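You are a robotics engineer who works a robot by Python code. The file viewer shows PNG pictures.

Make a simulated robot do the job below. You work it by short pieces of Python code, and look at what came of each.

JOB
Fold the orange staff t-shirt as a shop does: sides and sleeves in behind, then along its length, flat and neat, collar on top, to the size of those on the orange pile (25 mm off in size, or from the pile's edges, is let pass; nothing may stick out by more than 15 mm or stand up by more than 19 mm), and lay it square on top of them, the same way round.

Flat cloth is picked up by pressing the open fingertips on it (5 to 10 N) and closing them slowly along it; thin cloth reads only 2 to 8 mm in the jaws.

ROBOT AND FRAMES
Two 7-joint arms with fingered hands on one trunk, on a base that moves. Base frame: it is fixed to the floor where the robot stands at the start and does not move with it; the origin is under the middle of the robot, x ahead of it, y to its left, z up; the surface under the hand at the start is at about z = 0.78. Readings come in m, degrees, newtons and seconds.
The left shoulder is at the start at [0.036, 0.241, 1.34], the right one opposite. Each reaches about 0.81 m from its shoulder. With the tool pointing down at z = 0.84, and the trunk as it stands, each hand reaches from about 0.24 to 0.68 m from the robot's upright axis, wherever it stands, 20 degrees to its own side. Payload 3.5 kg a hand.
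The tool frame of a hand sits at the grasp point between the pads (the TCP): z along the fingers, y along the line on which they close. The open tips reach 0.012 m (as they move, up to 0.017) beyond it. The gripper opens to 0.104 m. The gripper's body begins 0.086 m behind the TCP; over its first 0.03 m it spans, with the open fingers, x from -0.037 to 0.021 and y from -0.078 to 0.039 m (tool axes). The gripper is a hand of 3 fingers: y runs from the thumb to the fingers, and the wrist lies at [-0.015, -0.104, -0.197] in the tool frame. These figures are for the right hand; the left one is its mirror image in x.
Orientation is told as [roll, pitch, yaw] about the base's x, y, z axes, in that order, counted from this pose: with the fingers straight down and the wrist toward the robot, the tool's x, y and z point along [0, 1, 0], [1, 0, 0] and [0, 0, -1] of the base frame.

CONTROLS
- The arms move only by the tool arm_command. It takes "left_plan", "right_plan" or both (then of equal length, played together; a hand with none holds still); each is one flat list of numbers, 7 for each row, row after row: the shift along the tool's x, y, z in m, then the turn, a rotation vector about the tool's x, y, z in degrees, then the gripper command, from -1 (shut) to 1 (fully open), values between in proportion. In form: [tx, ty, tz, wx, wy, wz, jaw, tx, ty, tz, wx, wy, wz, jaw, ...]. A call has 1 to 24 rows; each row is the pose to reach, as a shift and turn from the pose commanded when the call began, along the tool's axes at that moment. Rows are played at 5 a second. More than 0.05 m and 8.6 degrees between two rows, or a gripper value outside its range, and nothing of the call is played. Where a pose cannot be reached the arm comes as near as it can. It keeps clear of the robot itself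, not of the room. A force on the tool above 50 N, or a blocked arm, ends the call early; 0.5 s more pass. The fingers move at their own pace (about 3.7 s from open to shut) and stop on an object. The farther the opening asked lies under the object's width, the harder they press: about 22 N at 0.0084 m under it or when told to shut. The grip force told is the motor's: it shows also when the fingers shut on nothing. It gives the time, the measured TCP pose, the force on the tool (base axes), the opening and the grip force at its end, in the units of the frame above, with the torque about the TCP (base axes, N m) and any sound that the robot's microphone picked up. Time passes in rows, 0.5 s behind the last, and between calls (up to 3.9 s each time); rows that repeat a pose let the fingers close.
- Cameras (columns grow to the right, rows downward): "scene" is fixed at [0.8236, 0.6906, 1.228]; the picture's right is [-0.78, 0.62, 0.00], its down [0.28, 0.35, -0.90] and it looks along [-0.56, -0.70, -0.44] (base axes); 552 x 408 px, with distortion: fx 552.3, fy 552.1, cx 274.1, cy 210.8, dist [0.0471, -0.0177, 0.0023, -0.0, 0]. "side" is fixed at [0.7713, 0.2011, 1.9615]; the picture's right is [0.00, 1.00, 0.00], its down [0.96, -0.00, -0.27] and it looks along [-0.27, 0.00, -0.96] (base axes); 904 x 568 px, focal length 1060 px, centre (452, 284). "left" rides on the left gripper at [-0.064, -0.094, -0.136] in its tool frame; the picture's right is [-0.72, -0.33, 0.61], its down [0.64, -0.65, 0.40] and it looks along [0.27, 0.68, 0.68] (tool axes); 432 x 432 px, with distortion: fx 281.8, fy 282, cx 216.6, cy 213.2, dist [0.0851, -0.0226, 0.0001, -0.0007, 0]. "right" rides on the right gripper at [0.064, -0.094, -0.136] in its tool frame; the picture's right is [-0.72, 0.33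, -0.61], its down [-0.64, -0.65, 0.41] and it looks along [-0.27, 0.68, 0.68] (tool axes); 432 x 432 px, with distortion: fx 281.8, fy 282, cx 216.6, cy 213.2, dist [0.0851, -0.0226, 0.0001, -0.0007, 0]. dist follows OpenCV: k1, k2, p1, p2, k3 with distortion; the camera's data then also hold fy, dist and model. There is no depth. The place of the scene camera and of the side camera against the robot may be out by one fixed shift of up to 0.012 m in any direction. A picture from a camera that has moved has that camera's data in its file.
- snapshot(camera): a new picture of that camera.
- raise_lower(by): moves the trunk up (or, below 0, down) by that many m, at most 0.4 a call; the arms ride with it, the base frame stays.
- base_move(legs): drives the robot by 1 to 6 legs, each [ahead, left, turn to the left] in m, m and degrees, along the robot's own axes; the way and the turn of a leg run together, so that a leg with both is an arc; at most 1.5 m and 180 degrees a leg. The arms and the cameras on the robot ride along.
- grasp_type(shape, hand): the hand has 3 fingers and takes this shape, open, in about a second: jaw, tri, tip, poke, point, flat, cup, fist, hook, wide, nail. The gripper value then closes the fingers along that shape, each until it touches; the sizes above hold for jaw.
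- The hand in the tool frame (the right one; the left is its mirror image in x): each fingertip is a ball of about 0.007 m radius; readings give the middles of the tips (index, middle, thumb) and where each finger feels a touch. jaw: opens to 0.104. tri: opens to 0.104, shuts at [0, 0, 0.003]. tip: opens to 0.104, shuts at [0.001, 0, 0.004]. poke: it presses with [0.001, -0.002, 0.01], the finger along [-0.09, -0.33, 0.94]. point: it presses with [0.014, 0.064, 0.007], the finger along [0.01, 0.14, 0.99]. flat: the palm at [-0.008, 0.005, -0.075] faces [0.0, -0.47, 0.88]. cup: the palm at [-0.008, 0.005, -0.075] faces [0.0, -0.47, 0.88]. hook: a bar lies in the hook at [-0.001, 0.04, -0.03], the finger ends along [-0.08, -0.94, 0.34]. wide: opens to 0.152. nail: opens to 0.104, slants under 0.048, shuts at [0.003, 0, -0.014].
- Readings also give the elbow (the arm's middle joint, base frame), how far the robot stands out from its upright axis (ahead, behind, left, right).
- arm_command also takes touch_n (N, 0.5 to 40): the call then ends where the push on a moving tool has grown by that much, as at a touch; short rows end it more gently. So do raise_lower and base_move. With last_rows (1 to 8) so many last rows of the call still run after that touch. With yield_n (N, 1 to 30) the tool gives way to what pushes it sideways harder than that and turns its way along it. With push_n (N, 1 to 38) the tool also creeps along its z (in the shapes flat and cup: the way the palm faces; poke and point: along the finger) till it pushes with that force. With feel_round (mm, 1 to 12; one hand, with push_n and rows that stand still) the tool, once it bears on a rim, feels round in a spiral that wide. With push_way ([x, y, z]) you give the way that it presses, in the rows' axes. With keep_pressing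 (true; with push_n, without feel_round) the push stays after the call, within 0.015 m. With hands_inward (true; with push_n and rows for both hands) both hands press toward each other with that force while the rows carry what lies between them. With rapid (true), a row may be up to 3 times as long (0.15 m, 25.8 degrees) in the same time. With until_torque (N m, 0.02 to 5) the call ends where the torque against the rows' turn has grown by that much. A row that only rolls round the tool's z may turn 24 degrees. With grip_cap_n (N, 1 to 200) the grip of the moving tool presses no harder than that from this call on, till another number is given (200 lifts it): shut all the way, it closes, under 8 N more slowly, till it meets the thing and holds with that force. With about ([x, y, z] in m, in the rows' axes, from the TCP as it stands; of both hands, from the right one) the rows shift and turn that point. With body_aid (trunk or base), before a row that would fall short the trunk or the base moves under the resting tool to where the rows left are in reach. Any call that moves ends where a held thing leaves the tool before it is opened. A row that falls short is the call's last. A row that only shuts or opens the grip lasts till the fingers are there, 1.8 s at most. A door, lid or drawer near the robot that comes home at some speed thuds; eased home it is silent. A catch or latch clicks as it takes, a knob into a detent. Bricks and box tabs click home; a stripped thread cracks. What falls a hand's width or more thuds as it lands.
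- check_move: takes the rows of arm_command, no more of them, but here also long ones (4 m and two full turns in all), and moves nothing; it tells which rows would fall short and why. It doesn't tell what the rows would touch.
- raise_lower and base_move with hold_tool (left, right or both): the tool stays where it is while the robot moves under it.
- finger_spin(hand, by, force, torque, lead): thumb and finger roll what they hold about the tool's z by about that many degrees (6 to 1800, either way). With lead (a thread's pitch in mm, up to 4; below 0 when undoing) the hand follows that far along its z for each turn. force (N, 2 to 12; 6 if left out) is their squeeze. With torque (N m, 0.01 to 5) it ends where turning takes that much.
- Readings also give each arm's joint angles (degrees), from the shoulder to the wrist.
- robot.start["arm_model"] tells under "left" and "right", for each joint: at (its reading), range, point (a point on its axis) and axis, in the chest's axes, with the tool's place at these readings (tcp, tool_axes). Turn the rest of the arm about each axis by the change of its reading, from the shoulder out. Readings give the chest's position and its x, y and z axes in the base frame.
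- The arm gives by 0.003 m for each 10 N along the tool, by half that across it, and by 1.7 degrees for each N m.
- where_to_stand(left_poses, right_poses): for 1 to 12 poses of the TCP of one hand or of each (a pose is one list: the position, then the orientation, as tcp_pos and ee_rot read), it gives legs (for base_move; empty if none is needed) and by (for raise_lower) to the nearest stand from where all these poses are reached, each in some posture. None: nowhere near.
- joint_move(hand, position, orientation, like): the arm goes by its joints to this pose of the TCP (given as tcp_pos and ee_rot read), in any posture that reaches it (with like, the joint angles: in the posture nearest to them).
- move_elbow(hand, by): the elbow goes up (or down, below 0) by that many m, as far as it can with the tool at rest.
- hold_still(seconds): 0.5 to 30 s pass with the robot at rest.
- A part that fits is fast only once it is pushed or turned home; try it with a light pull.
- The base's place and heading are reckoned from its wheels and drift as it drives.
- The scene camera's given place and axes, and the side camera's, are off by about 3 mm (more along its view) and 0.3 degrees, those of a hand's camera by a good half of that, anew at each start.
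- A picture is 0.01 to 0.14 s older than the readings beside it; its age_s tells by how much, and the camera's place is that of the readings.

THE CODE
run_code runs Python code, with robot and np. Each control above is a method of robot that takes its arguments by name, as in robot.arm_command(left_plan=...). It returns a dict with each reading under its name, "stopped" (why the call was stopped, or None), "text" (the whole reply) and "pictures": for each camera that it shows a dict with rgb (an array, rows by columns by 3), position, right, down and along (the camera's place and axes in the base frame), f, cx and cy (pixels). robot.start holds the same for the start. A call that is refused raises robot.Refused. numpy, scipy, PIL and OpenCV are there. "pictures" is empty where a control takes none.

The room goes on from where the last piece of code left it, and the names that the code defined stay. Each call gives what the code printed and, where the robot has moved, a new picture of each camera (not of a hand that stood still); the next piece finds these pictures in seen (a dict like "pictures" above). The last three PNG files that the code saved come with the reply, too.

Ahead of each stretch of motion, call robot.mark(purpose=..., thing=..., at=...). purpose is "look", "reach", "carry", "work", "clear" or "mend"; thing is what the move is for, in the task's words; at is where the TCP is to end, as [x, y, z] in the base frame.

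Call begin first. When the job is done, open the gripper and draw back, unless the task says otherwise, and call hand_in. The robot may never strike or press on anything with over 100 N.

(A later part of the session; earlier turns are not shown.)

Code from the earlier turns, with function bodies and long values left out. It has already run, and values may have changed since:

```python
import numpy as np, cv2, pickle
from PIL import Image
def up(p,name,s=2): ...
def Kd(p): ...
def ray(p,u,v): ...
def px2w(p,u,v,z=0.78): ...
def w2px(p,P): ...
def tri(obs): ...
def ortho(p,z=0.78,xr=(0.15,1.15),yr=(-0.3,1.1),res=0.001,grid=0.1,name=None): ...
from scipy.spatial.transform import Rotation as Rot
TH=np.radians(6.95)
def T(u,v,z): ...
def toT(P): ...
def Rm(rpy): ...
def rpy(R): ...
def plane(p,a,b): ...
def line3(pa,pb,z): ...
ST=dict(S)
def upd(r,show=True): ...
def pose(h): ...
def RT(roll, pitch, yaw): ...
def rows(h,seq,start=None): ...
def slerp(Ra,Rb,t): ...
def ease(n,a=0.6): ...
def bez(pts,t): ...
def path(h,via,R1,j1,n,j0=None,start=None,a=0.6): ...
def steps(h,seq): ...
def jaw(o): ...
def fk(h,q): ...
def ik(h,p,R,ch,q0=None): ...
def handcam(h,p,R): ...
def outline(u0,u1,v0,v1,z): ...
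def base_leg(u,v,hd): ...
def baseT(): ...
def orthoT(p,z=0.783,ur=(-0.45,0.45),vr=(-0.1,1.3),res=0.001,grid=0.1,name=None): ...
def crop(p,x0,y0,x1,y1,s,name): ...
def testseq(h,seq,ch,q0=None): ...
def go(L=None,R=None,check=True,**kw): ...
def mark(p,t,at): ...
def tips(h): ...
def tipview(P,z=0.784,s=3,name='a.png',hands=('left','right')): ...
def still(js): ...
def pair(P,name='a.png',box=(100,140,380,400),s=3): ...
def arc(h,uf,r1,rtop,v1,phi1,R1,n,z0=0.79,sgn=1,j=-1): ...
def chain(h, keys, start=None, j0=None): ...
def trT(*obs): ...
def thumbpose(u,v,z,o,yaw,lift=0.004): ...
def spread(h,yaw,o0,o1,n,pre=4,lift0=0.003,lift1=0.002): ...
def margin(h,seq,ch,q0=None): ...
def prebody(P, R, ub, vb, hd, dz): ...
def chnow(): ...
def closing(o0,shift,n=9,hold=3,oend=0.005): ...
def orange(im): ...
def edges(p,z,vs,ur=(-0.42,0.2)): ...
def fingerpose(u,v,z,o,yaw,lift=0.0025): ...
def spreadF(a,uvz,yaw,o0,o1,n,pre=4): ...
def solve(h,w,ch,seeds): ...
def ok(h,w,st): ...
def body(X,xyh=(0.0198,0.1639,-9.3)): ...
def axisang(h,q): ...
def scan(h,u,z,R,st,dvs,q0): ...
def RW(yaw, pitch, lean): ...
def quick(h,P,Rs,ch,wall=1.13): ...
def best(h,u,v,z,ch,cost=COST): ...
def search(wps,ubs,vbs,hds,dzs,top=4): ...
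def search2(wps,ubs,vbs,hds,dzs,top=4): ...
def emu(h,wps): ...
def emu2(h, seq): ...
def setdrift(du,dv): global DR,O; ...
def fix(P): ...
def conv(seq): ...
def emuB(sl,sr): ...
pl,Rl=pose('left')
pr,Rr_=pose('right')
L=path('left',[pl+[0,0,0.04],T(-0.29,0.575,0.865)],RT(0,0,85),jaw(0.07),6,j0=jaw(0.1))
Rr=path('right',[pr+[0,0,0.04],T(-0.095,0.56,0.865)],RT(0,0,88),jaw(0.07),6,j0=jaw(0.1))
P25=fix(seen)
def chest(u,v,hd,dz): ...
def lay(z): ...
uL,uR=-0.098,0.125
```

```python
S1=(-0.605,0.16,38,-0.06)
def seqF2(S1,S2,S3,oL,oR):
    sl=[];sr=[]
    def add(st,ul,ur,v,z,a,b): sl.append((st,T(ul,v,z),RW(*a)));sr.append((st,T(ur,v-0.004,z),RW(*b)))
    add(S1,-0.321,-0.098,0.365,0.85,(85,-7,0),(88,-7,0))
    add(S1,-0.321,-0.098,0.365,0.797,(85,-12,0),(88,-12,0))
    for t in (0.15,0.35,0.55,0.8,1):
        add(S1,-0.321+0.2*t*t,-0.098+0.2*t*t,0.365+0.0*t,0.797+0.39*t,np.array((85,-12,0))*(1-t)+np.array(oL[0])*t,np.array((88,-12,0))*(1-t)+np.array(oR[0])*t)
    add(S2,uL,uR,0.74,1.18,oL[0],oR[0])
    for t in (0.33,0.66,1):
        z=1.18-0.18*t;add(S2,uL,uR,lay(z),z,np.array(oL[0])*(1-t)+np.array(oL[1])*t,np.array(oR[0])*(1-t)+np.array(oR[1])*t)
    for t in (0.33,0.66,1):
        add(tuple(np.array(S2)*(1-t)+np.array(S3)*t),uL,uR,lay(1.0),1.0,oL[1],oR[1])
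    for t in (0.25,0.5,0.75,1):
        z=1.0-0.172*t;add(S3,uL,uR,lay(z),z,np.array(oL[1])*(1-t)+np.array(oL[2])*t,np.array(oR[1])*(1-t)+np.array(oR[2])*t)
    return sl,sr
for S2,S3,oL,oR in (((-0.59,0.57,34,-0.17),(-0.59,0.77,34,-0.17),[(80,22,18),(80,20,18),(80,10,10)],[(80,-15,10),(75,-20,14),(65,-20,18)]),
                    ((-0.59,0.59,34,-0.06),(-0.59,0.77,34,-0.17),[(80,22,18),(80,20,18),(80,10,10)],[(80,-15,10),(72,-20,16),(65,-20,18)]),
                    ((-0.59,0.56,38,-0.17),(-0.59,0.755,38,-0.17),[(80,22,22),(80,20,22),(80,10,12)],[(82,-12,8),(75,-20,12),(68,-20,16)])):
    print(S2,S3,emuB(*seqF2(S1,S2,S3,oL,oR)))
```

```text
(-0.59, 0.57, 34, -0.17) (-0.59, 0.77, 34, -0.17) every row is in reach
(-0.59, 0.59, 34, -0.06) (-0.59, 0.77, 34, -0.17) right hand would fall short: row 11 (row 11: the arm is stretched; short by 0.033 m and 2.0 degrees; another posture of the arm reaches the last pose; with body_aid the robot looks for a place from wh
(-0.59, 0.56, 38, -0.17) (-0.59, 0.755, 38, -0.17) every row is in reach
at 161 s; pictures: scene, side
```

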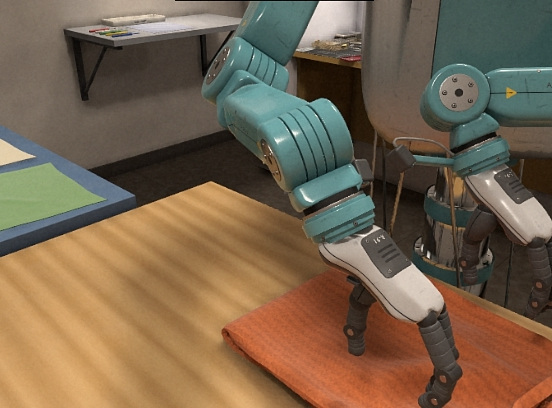

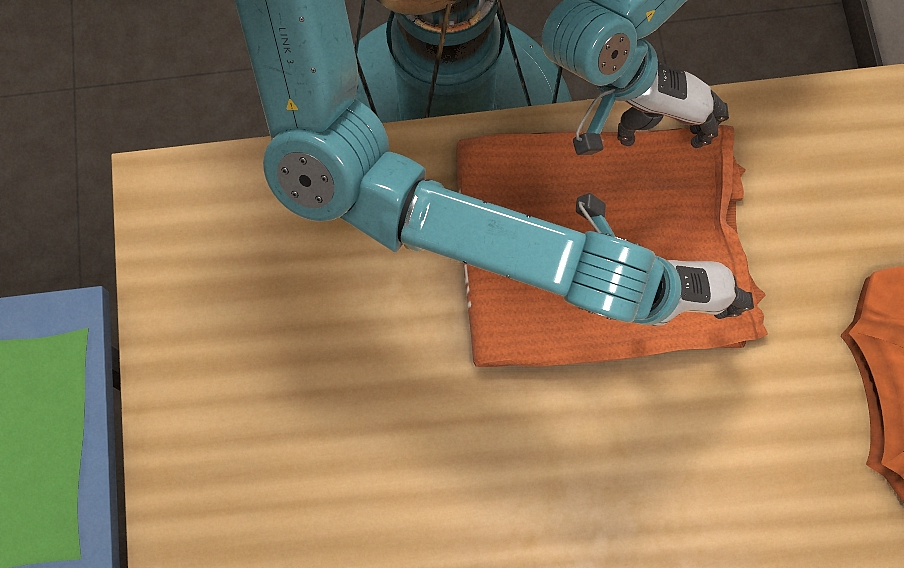

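```python
def fpose(u,v,z,o,yaw,pit):
    R=RT(0,pit,yaw);return T(u,v,z)-R@np.array([0,(o+0.015)/2,0.004]),R,jaw(o)
mark('reach','fold of the orange t-shirt',T(-0.323,0.365,0.82))
b,hd=baseT();leg=base_leg(-0.607,0.15,hd);leg[2]=0.0
r=upd(robot.base_move(legs=[leg]));print(baseT())
aL=fpose(-0.320,0.393,0.822,0.043,86,-7);aR=fpose(-0.098,0.382,0.822,0.043,88,-7)
r=go(path('left',[aL[0]+[0,0,0.02],aL[0]],aL[1],aL[2],6,j0=jaw(0.066)),path('right',[aR[0]+[0,0,0.02],aR[0]],aR[1],aR[2],6,j0=jaw(0.066)))
```

```text
t 162.4 stopped None
  left T [-0.292  0.352  0.865] rot [0.0, -0.3, 92.0] F [0.1, -0.2, -0.2] open 0.0698 gf 0.1
  right T [-0.097  0.336  0.865] rot [0.2, -0.5, 94.9] F [-0.6, 0.1, -0.4] open 0.0698 gf 0.1
(array([-0.61 ,  0.148]), np.float64(37.6))
t 163.9 stopped None
  left T [-0.323  0.366  0.822] rot [0.1, -6.7, 92.8] F [-0.1, -0.1, 0.2] open 0.044 gf 0.1
  right T [-0.099  0.354  0.822] rot [0.1, -6.7, 95.0] F [-0.5, -0.1, 0.7] open 0.0403 gf 0.1
at 164 s; pictures: scene, right, left, side
```

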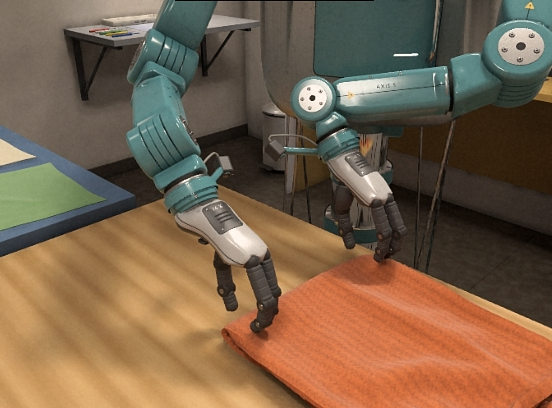

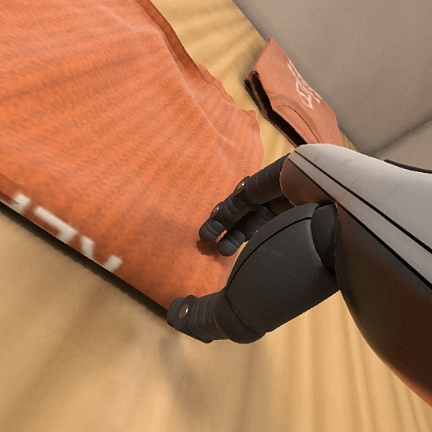

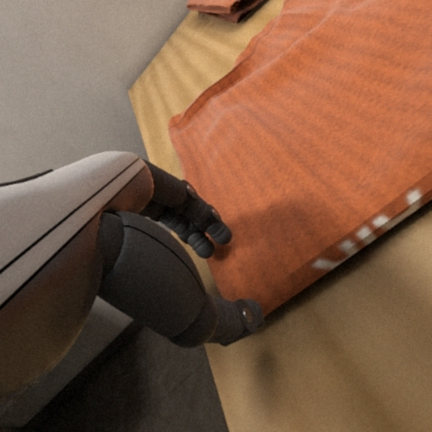

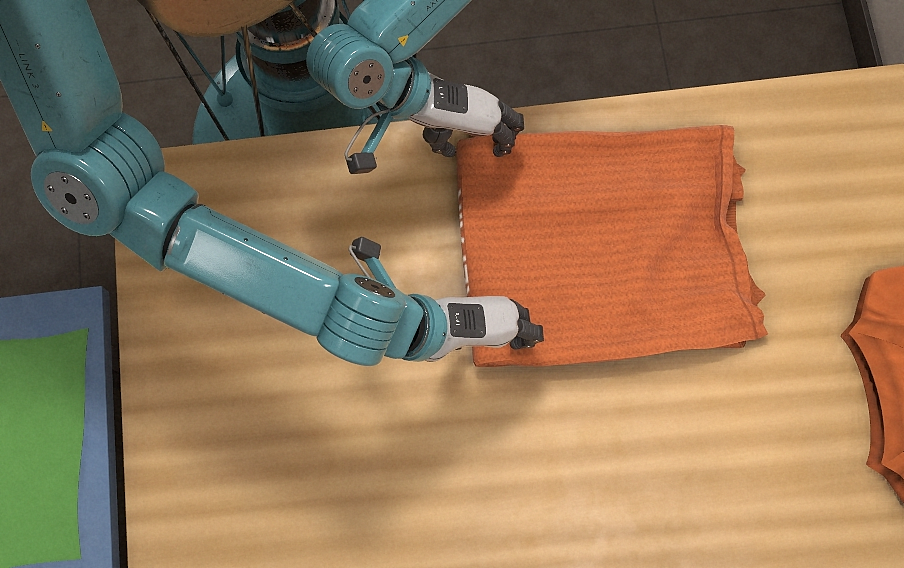

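```python
P26=fix(seen)
Image.fromarray(np.hstack([orthoT(P26[c],z=0.788,vr=(0.30,0.46),ur=(-0.38,-0.04),res=0.0004,grid=0.02) for c in ('side','left','right','scene')])).save('b.png')
crop(P26['scene'],200,230,420,408,6,'a.png')
tipview(P26,z=0.788,name='c.png')
```

```text
at 164 s; pictures: b.png, a.png, c.png
```

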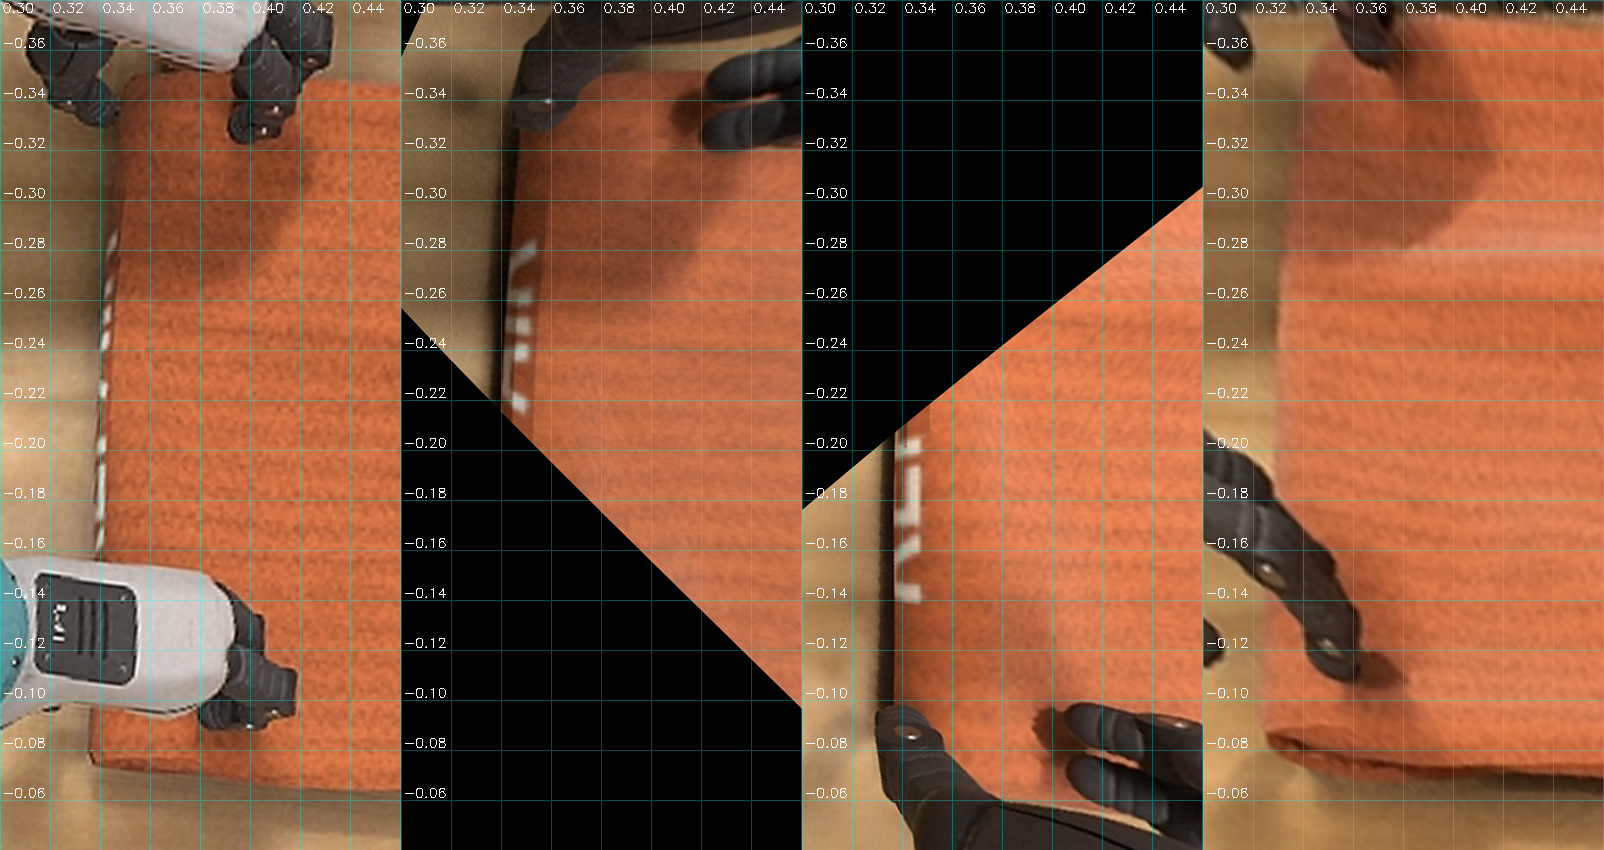

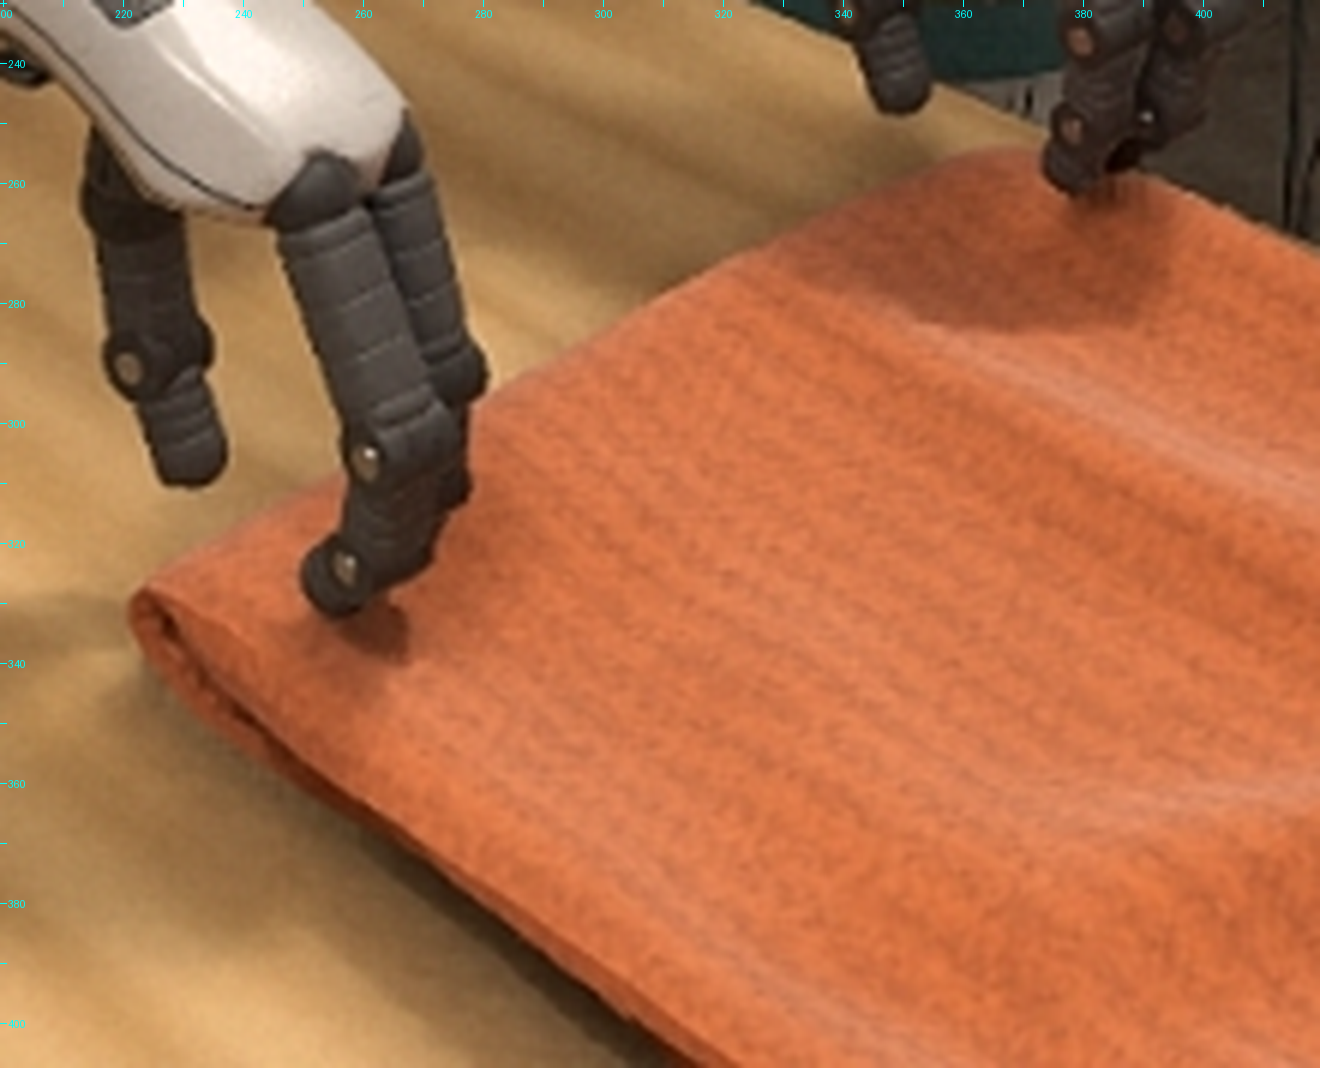

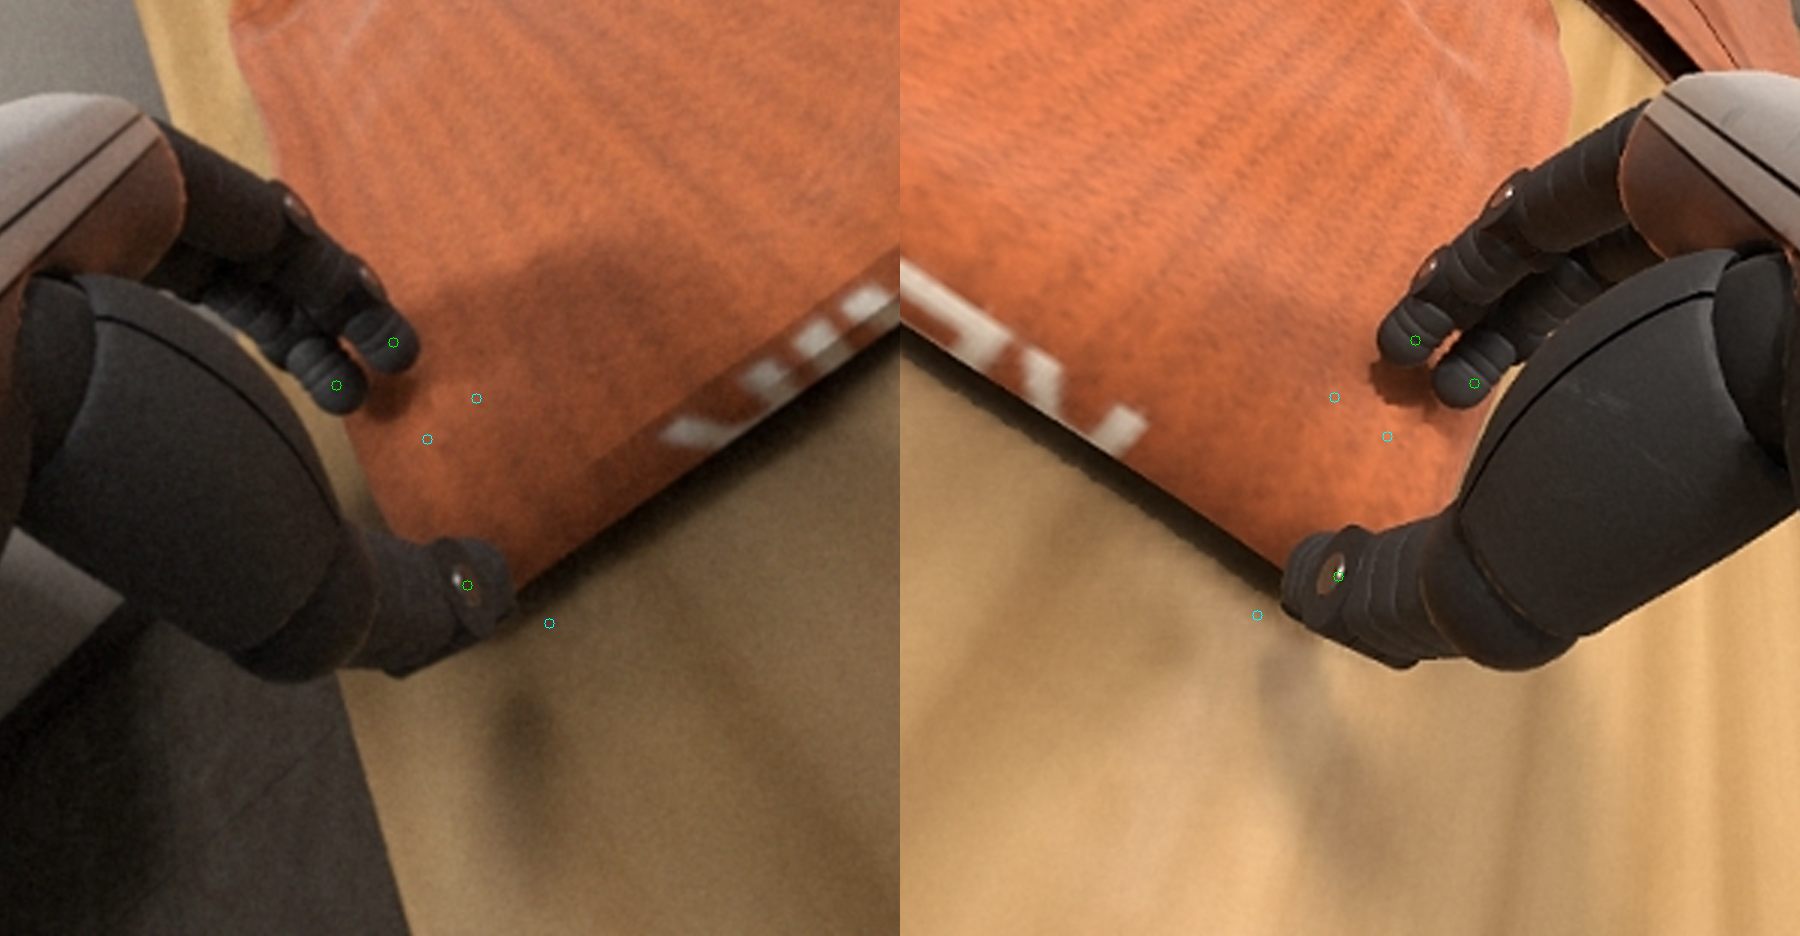

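```python
P={}
for c in ['scene','side','left','right']:
    P.update(robot.snapshot(camera=c)['pictures'])
P=fix(P);P27=P
orthoT(P['side'],z=0.79,ur=(-0.45,0.25),vr=(0.1,0.9),res=0.0008,name='a.png')
Image.fromarray(P['scene']['rgb']).resize((1104,816),Image.LANCZOS).save('b.png')
tipview(P,z=0.795,name='c.png')
for h in ('left','right'): print(h,toT(pose(h)[0]).round(4),[toT(t).round(4) for t in tips(h)])
print(baseT())
print({k:v for k,v in ST.items() if k not in('text','pictures')})
```

```text
left [-0.323  0.366  0.822] [array([-0.314,  0.394,  0.821]), array([-0.331,  0.395,  0.823]), array([-0.325,  0.338,  0.816])]
right [-0.099  0.354  0.822] [array([-0.103,  0.383,  0.82 ]), array([-0.085,  0.383,  0.821]), array([-0.1  ,  0.326,  0.816])]
(array([-0.61 ,  0.149]), np.float64(37.6))
{'stopped': None, 'time': 163.9, 'left_tcp_pos': [0.2837, 0.2197, 0.8224], 'left_ee_rot': [0.1, -6.7, 92.8], 'left_force': [-0.1, -0.1, 0.2], 'left_moment': [0.0, 0.02, 0.02], 'left_opening': 0.044, 'left_gripper_force': 0.1, 'left_shape': 'jaw', 'left_fingertips': [[-0.0067, 0.0287, 0.0048], [0.0103, 0.0285, 0.0031], [0.0005, -0.0287, 0.0032]], 'left_joint angles': [47.8, -5.0, -96.2, 79.6, 14.6, -114.4, 134.3], 'left_elbow': [0.071, 0.275, 1.066], 'right_tcp_pos': [0.5076, 0.2352, 0.822], 'right_ee_rot': [0.1, -6.7, 95.0], 'right_force': [-0.5, -0.1, 0.7], 'right_moment': [-0.04, -0.09, -0.04], 'right_opening': 0.0403, 'right_gripper_force': 0.1, 'right_shape': 'jaw', 'right_fingertips': [[0.0056, 0.0284, 0.005], [-0.0122, 0.0294, 0.004], [0.0002, -0.029, 0.0028]], 'right_joint angles': [31.0, 21.5, -30.4, 72.6, 57.3, -51.7, -40.2], 'right_elbow': [0.402, -0.134, 1.04], 'trunk travel left (down, up)': [-0.379, 0.375], 'robot x, y, heading': [0.0245, -0.0306, 44.5], 'stands out':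 [0.59, 0.24, 0.3, 0.41], 'chest position': [0.0428, -0.0143, 1.2851], 'chest axes': [[0.7098, 0.7007, -0.0729], [-0.7025, 0.7116, -0.0001], [0.0518, 0.0512, 0.9973]], 'arm_model': {'left': {'at': [-32.49, 40.63, 16.35, 143.84, 29.15, -71.55, 24.85], 'range': [[-66.0, 170.0], [-23.0, 147.0], [-147.0, 147.0], [2.0, 144.0], [-164.0, 164.0], [-115.0, 115.0], [-172.0, 172.0]], 'point': [[0.02, 0.1735, 0.0], [0.02, 0.2405, 0.0], [-0.0169, 0.2994, -0.0579], [-0.0769, 0.4431, -0.2034], [0.0143, 0.4234, -0.1956], [0.1781, 0.3478, -0.138], [0.2131, 0.3477, -0.1805]], 'axis': [[0.0, -1.0, 0.0], [0.8435, 0.0, -0.5371], [0.4076, -0.6512, 0.6402], [-0.0981, -0.7282, -0.6783], [-0.8648, 0.3997, -0.304], [-0.3256, -0.9072, -0.2665], [-0.6363, 0.0018, 0.7714]], 'slides': [False, False, False, False, False, False, False], 'tcp': [0.291, 0.3323, -0.3305], 'tool_axes': [[0.0015, 1.0, -0.0011], [0.999, -0.0015, 0.0439], [0.0439, -0.0012, -0.999]]}, 'right': {'at': [47.67, 6.74, -44.1, 97.41, 10.51, -98.45, 45.04], 'range': [[-66.0, 170.0], [-23.0, 147.0], [-147.0, 147.0], [2.0, 144.0], [-164.0, 164.0], [-115.0, 115.0], [-172.0, 172.0]], 'point': [[0.02, -0.1735, 0.0], [0.02, -0.2405, 0.0], [0.0864, -0.2511, -0.0605], [0.2571, -0.256, -0.188], [0.3196, -0.1944, -0.1556], [0.4038, -0.0618, -0.0499], [0.4388, -0.0618, -0.0923]], 'axis': [[0.0, -1.0, 0.0], [-0.6734, 0.0, -0.7393], [0.7342, -0.1173, -0.6688], [0.4064, -0.7131, 0.5712], [0.4446, 0.7005, 0.5582], [0.5452, -0.7061, 0.4519], [0.6376, -0.0007, -0.7703]], 'slides': [False, False, False, False, False, False, False], 'tcp': [0.5171, -0.0469, -0.2422], 'tool_axes': [[-0.0001, 1.0, -0.001], [0.999, 0.0002, 0.0457], [0.0457, -0.001, -0.999]]}}, "left joints allow a turn about the tool's z of": [140.0, -40.0], "right joints allow a turn about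 the tool's z of": [60.0, -50.0], 'left_mean force': [0.21, -2.54, 8.47], 'right_mean force': [-0.33, -2.2, 8.81], 'cut short': 'leg 1'}
at 164 s; pictures: a.png, b.png, c.png
```

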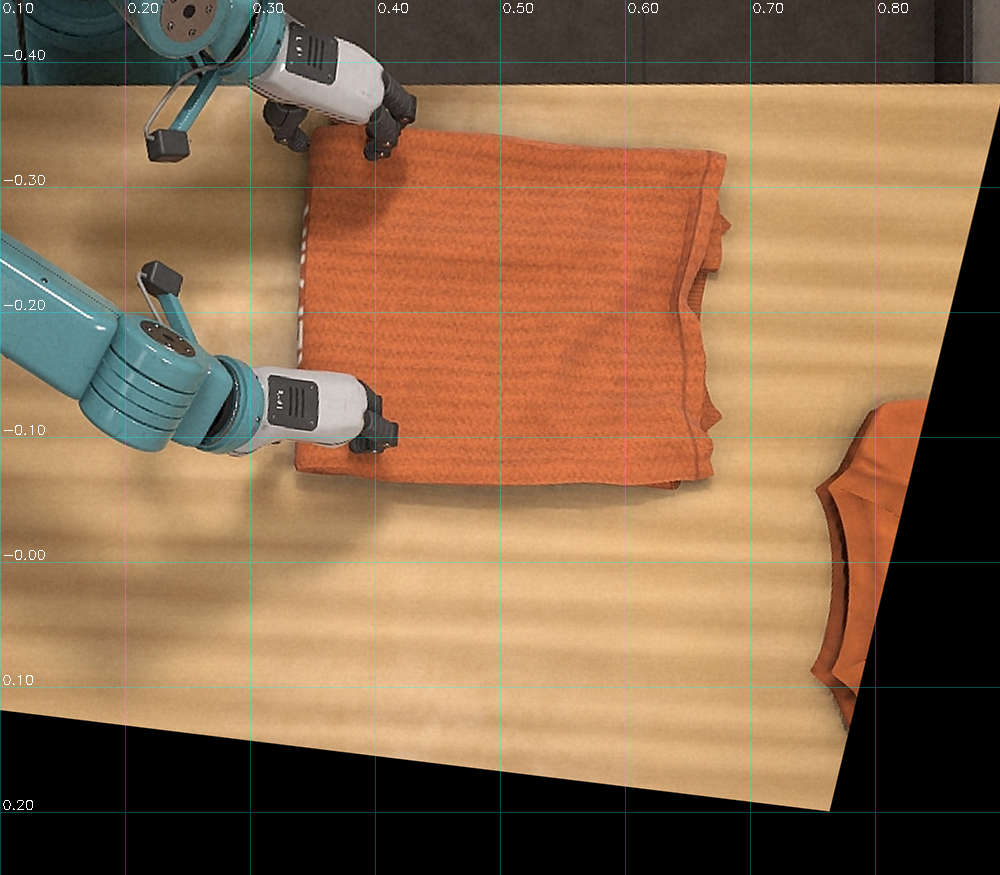

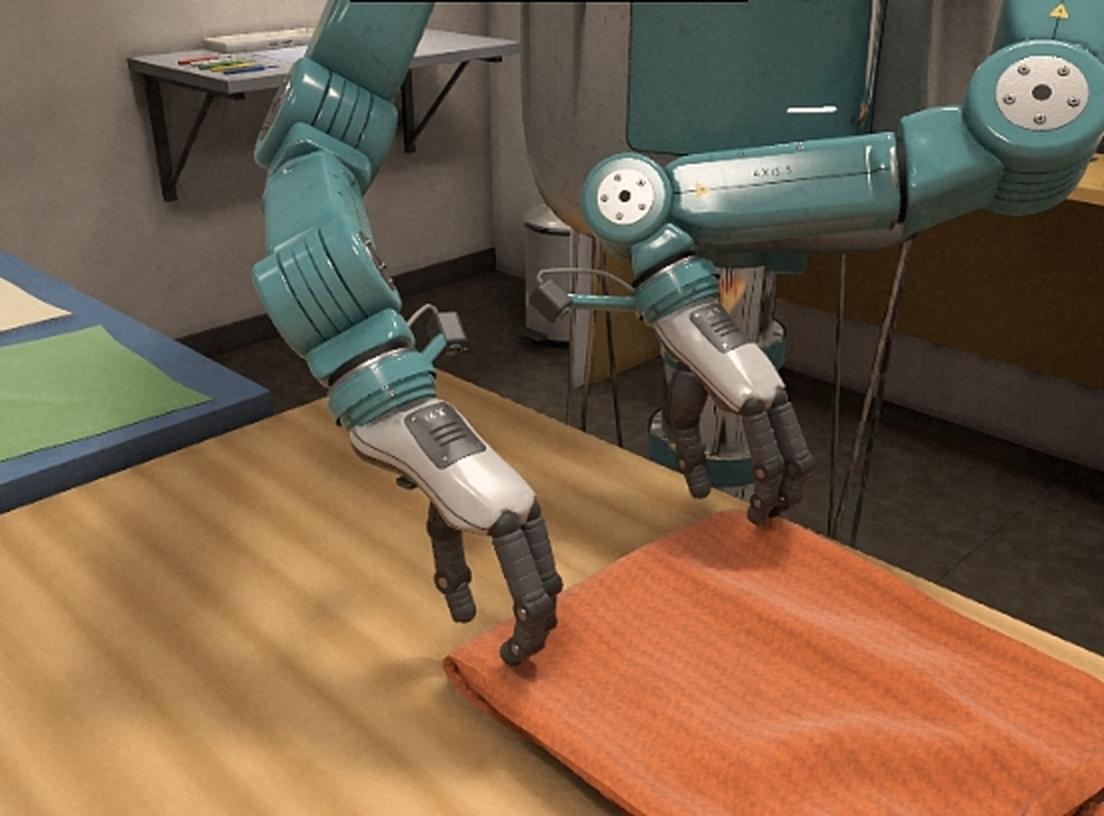

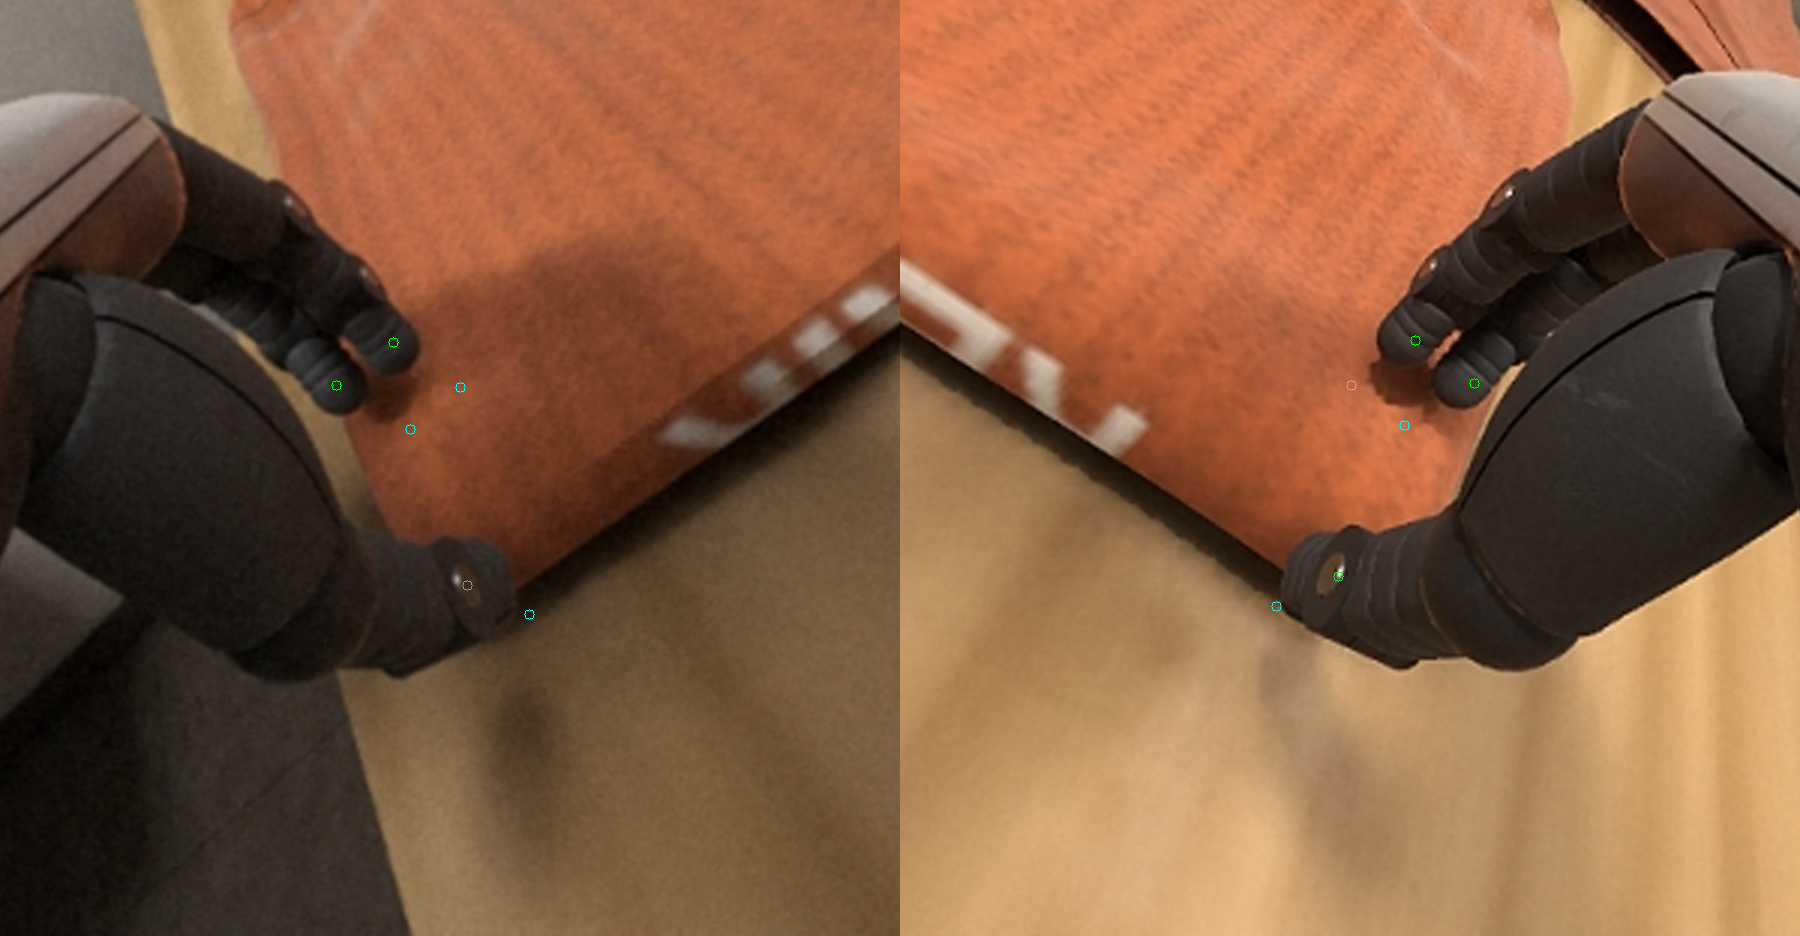

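```python
RL,RR=RT(0,-7,86),RT(0,-7,88)
pl,pr=toT(pose('left')[0]),toT(pose('right')[0])
zf=0.7972   # finger ball centre
dzl=zf-np.mean([t[2] for t in tips('left')[:2]]);dzr=zf-np.mean([t[2] for t in tips('right')[:2]])
print(dzl,dzr)
j=jaw(0.043)
def seq(p,dz,R,du):
    out=[]
    for t in (0.35,0.7,0.92,1.0): out.append((T(p[0],p[1],p[2]+dz*t),R,j))
    for t in ease(7,0.6): out.append((T(p[0]+du*t,p[1]-0.028*t,p[2]+dz),R,j))
    return out
L=seq(pl,dzl,RL,-0.001);R_=seq(pr,dzr,RR,-0.001)
jl=jaw(ST['left_opening']);jr=jaw(ST['right_opening'])
print(j,jl,jr)
mark('work','orange staff t-shirt: roll the length fold to size',L[-1][0])
r=go(L,R_)
for h in ('left','right'): print(h,toT(pose(h)[0]).round(4),[toT(t).round(4) for t in tips(h)],ST[h+'_force'],ST[h+'_opening'])
print(r['stopped'])
```

```text
-0.024616885126501953 -0.023696802936937544
-0.17307692307692313 -0.15384615384615385 -0.22499999999999987
t 166.7 stopped None
  left T [-0.323  0.338  0.798] rot [-0.2, -7.1, 92.8] F [0.1, 1.5, 0.7] open 0.0422 gf 0.1
  right T [-0.1    0.327  0.799] rot [-0.2, -7.2, 95.0] F [-0.8, 0.7, 0.6] open 0.0412 gf 0.2
left [-0.323  0.338  0.798] [array([-0.315,  0.366,  0.796]), array([-0.332,  0.367,  0.797]), array([-0.326,  0.308,  0.792])] [0.1, 1.5, 0.7] 0.0422
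right [-0.1    0.327  0.799] [array([-0.105,  0.357,  0.798]), array([-0.087,  0.356,  0.798]), array([-0.101,  0.299,  0.792])] [-0.8, 0.7, 0.6] 0.0412
None
at 167 s; pictures: scene, right, left, side
```

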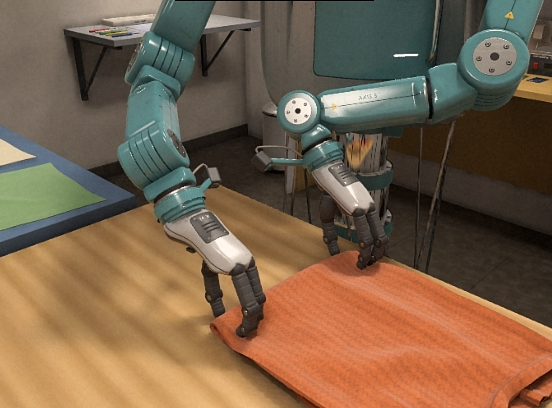

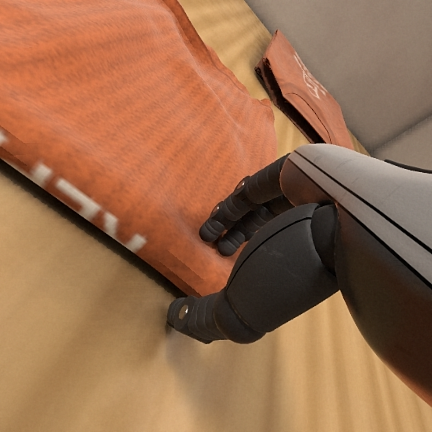

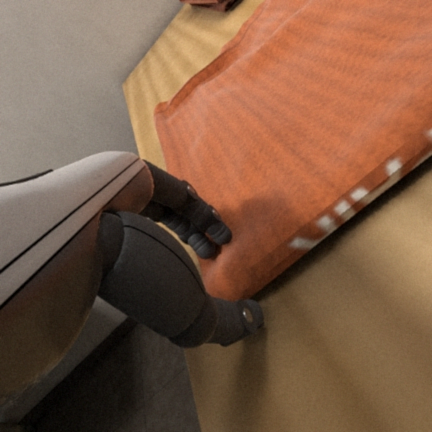

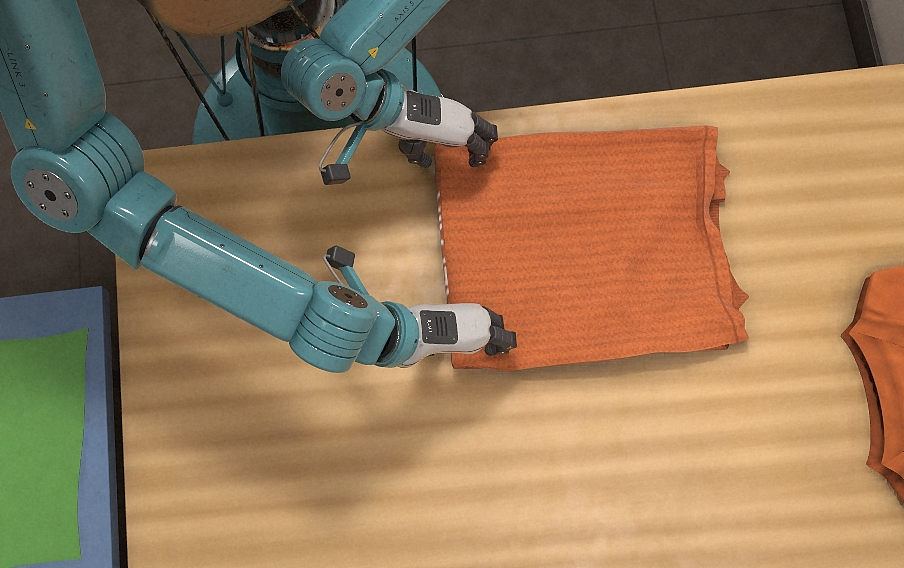

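```python
P=fix(seen);P28=P
a=orthoT(P27['side'],z=0.79,ur=(-0.40,0.0),vr=(0.25,0.75),res=0.0006,grid=0.05)
b=orthoT(P['side'],z=0.79,ur=(-0.40,0.0),vr=(0.25,0.75),res=0.0006,grid=0.05)
Image.fromarray(np.vstack([a,b])).save('a.png')
crop(P['scene'],180,220,420,400,5,'b.png')
pair(P,'c.png')
```

```text
at 167 s; pictures: a.png, b.png, c.png
```

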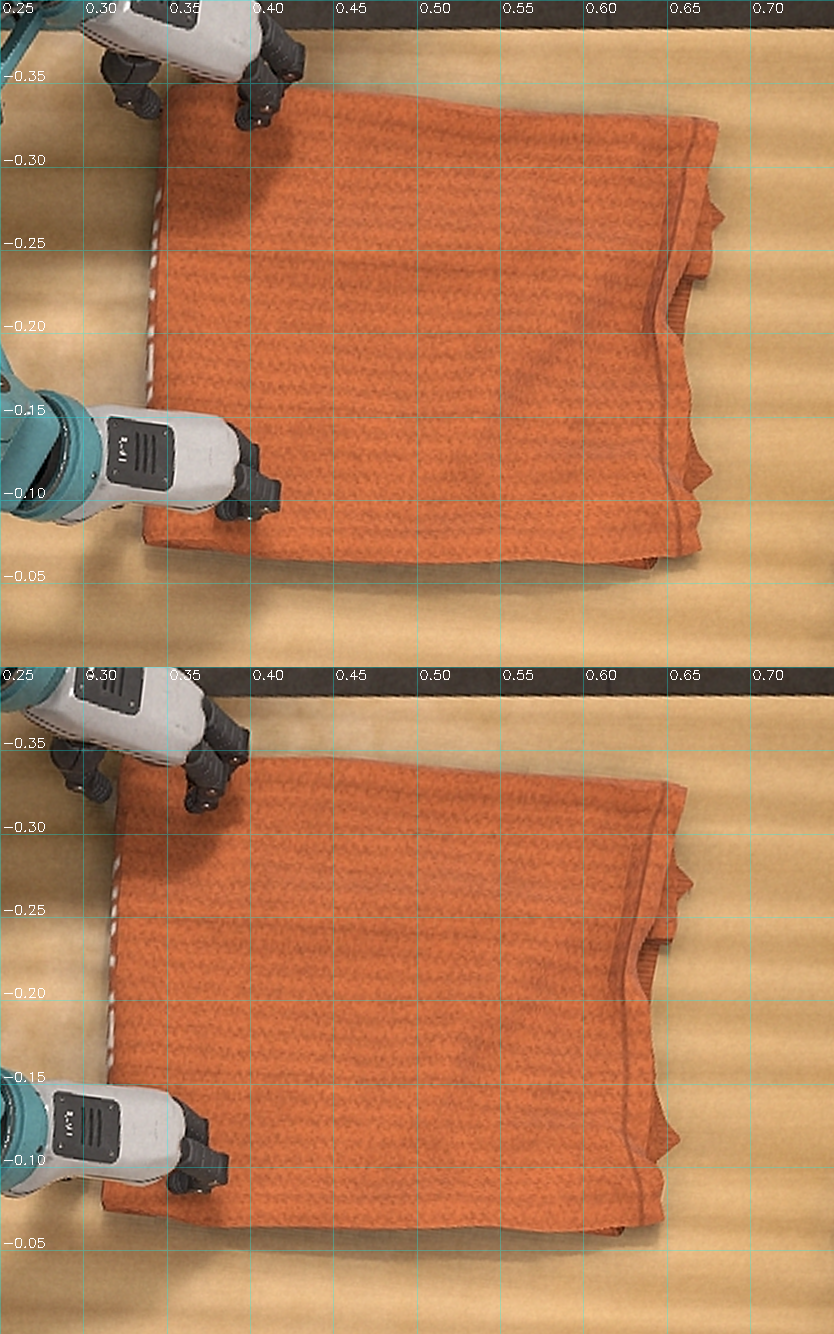

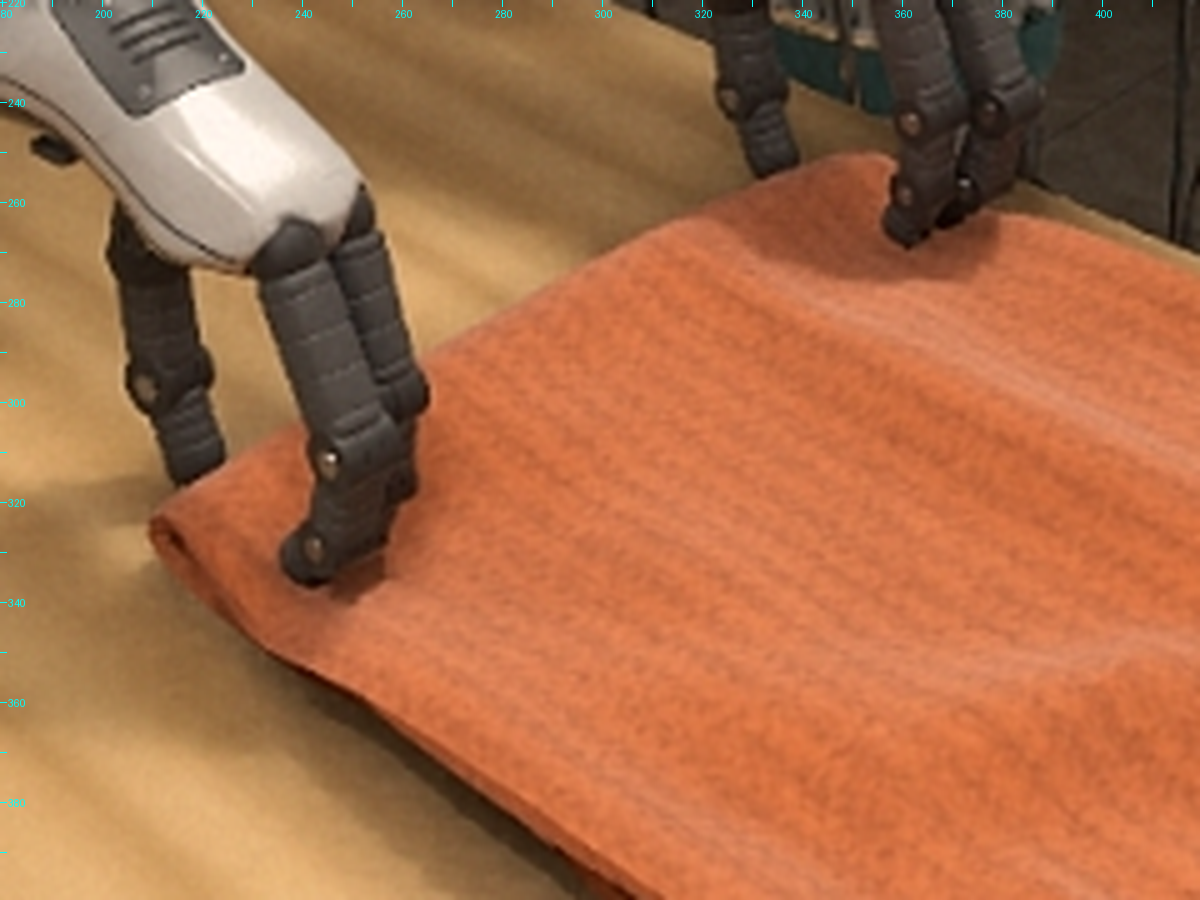

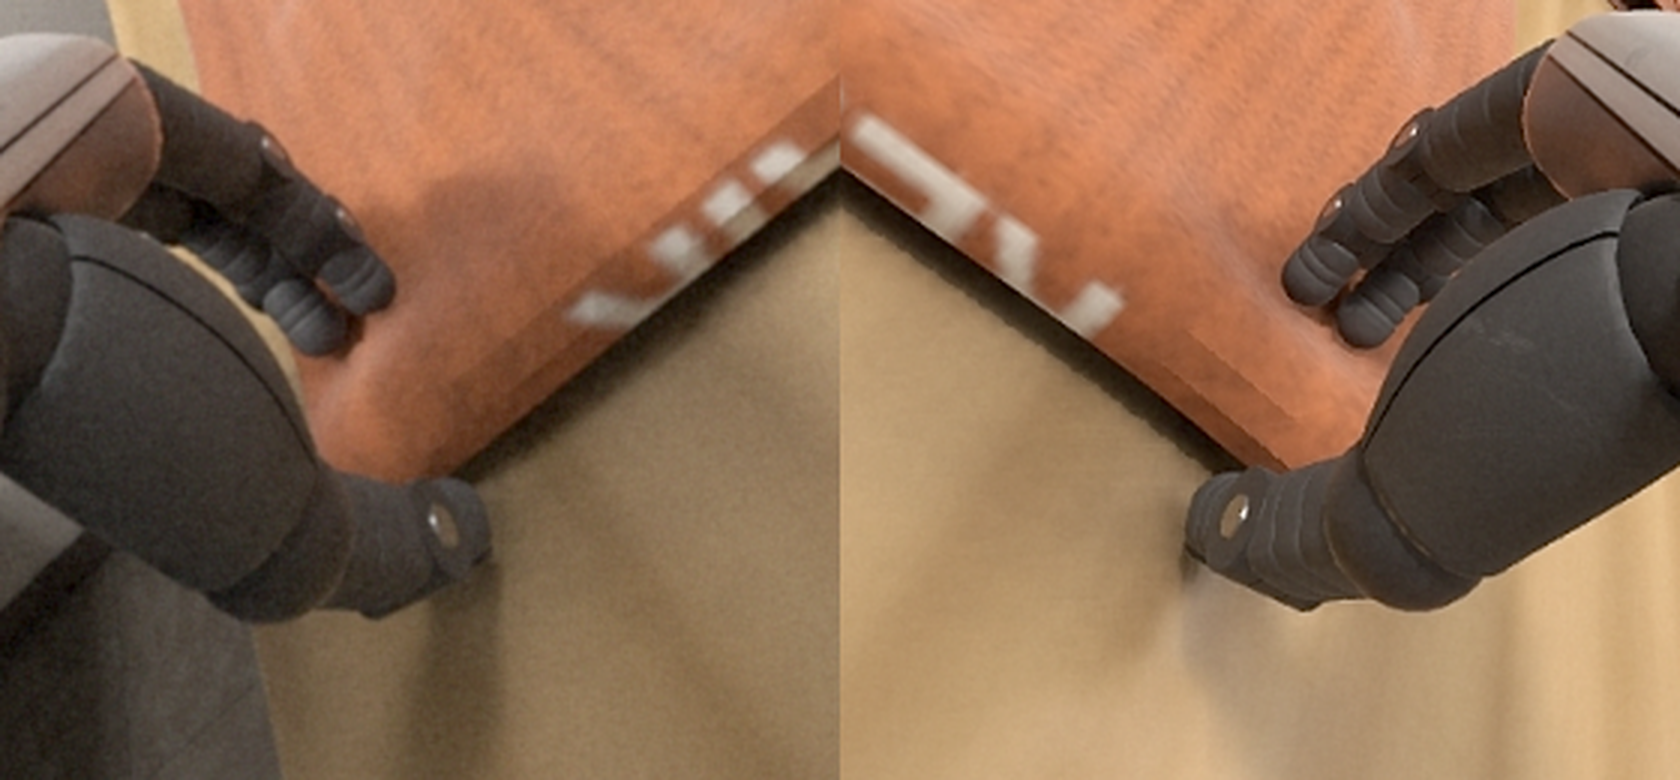

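```python
crop(P['side'],430,330,520,390,12,'a.png')
crop(P['scene'],200,300,270,360,14,'b.png')
print(toT(tri([(P['scene'],209.5,324.5),(P['side'],453,367)])[0]) if False else '')
```

```text
at 167 s; pictures: a.png, b.png
```

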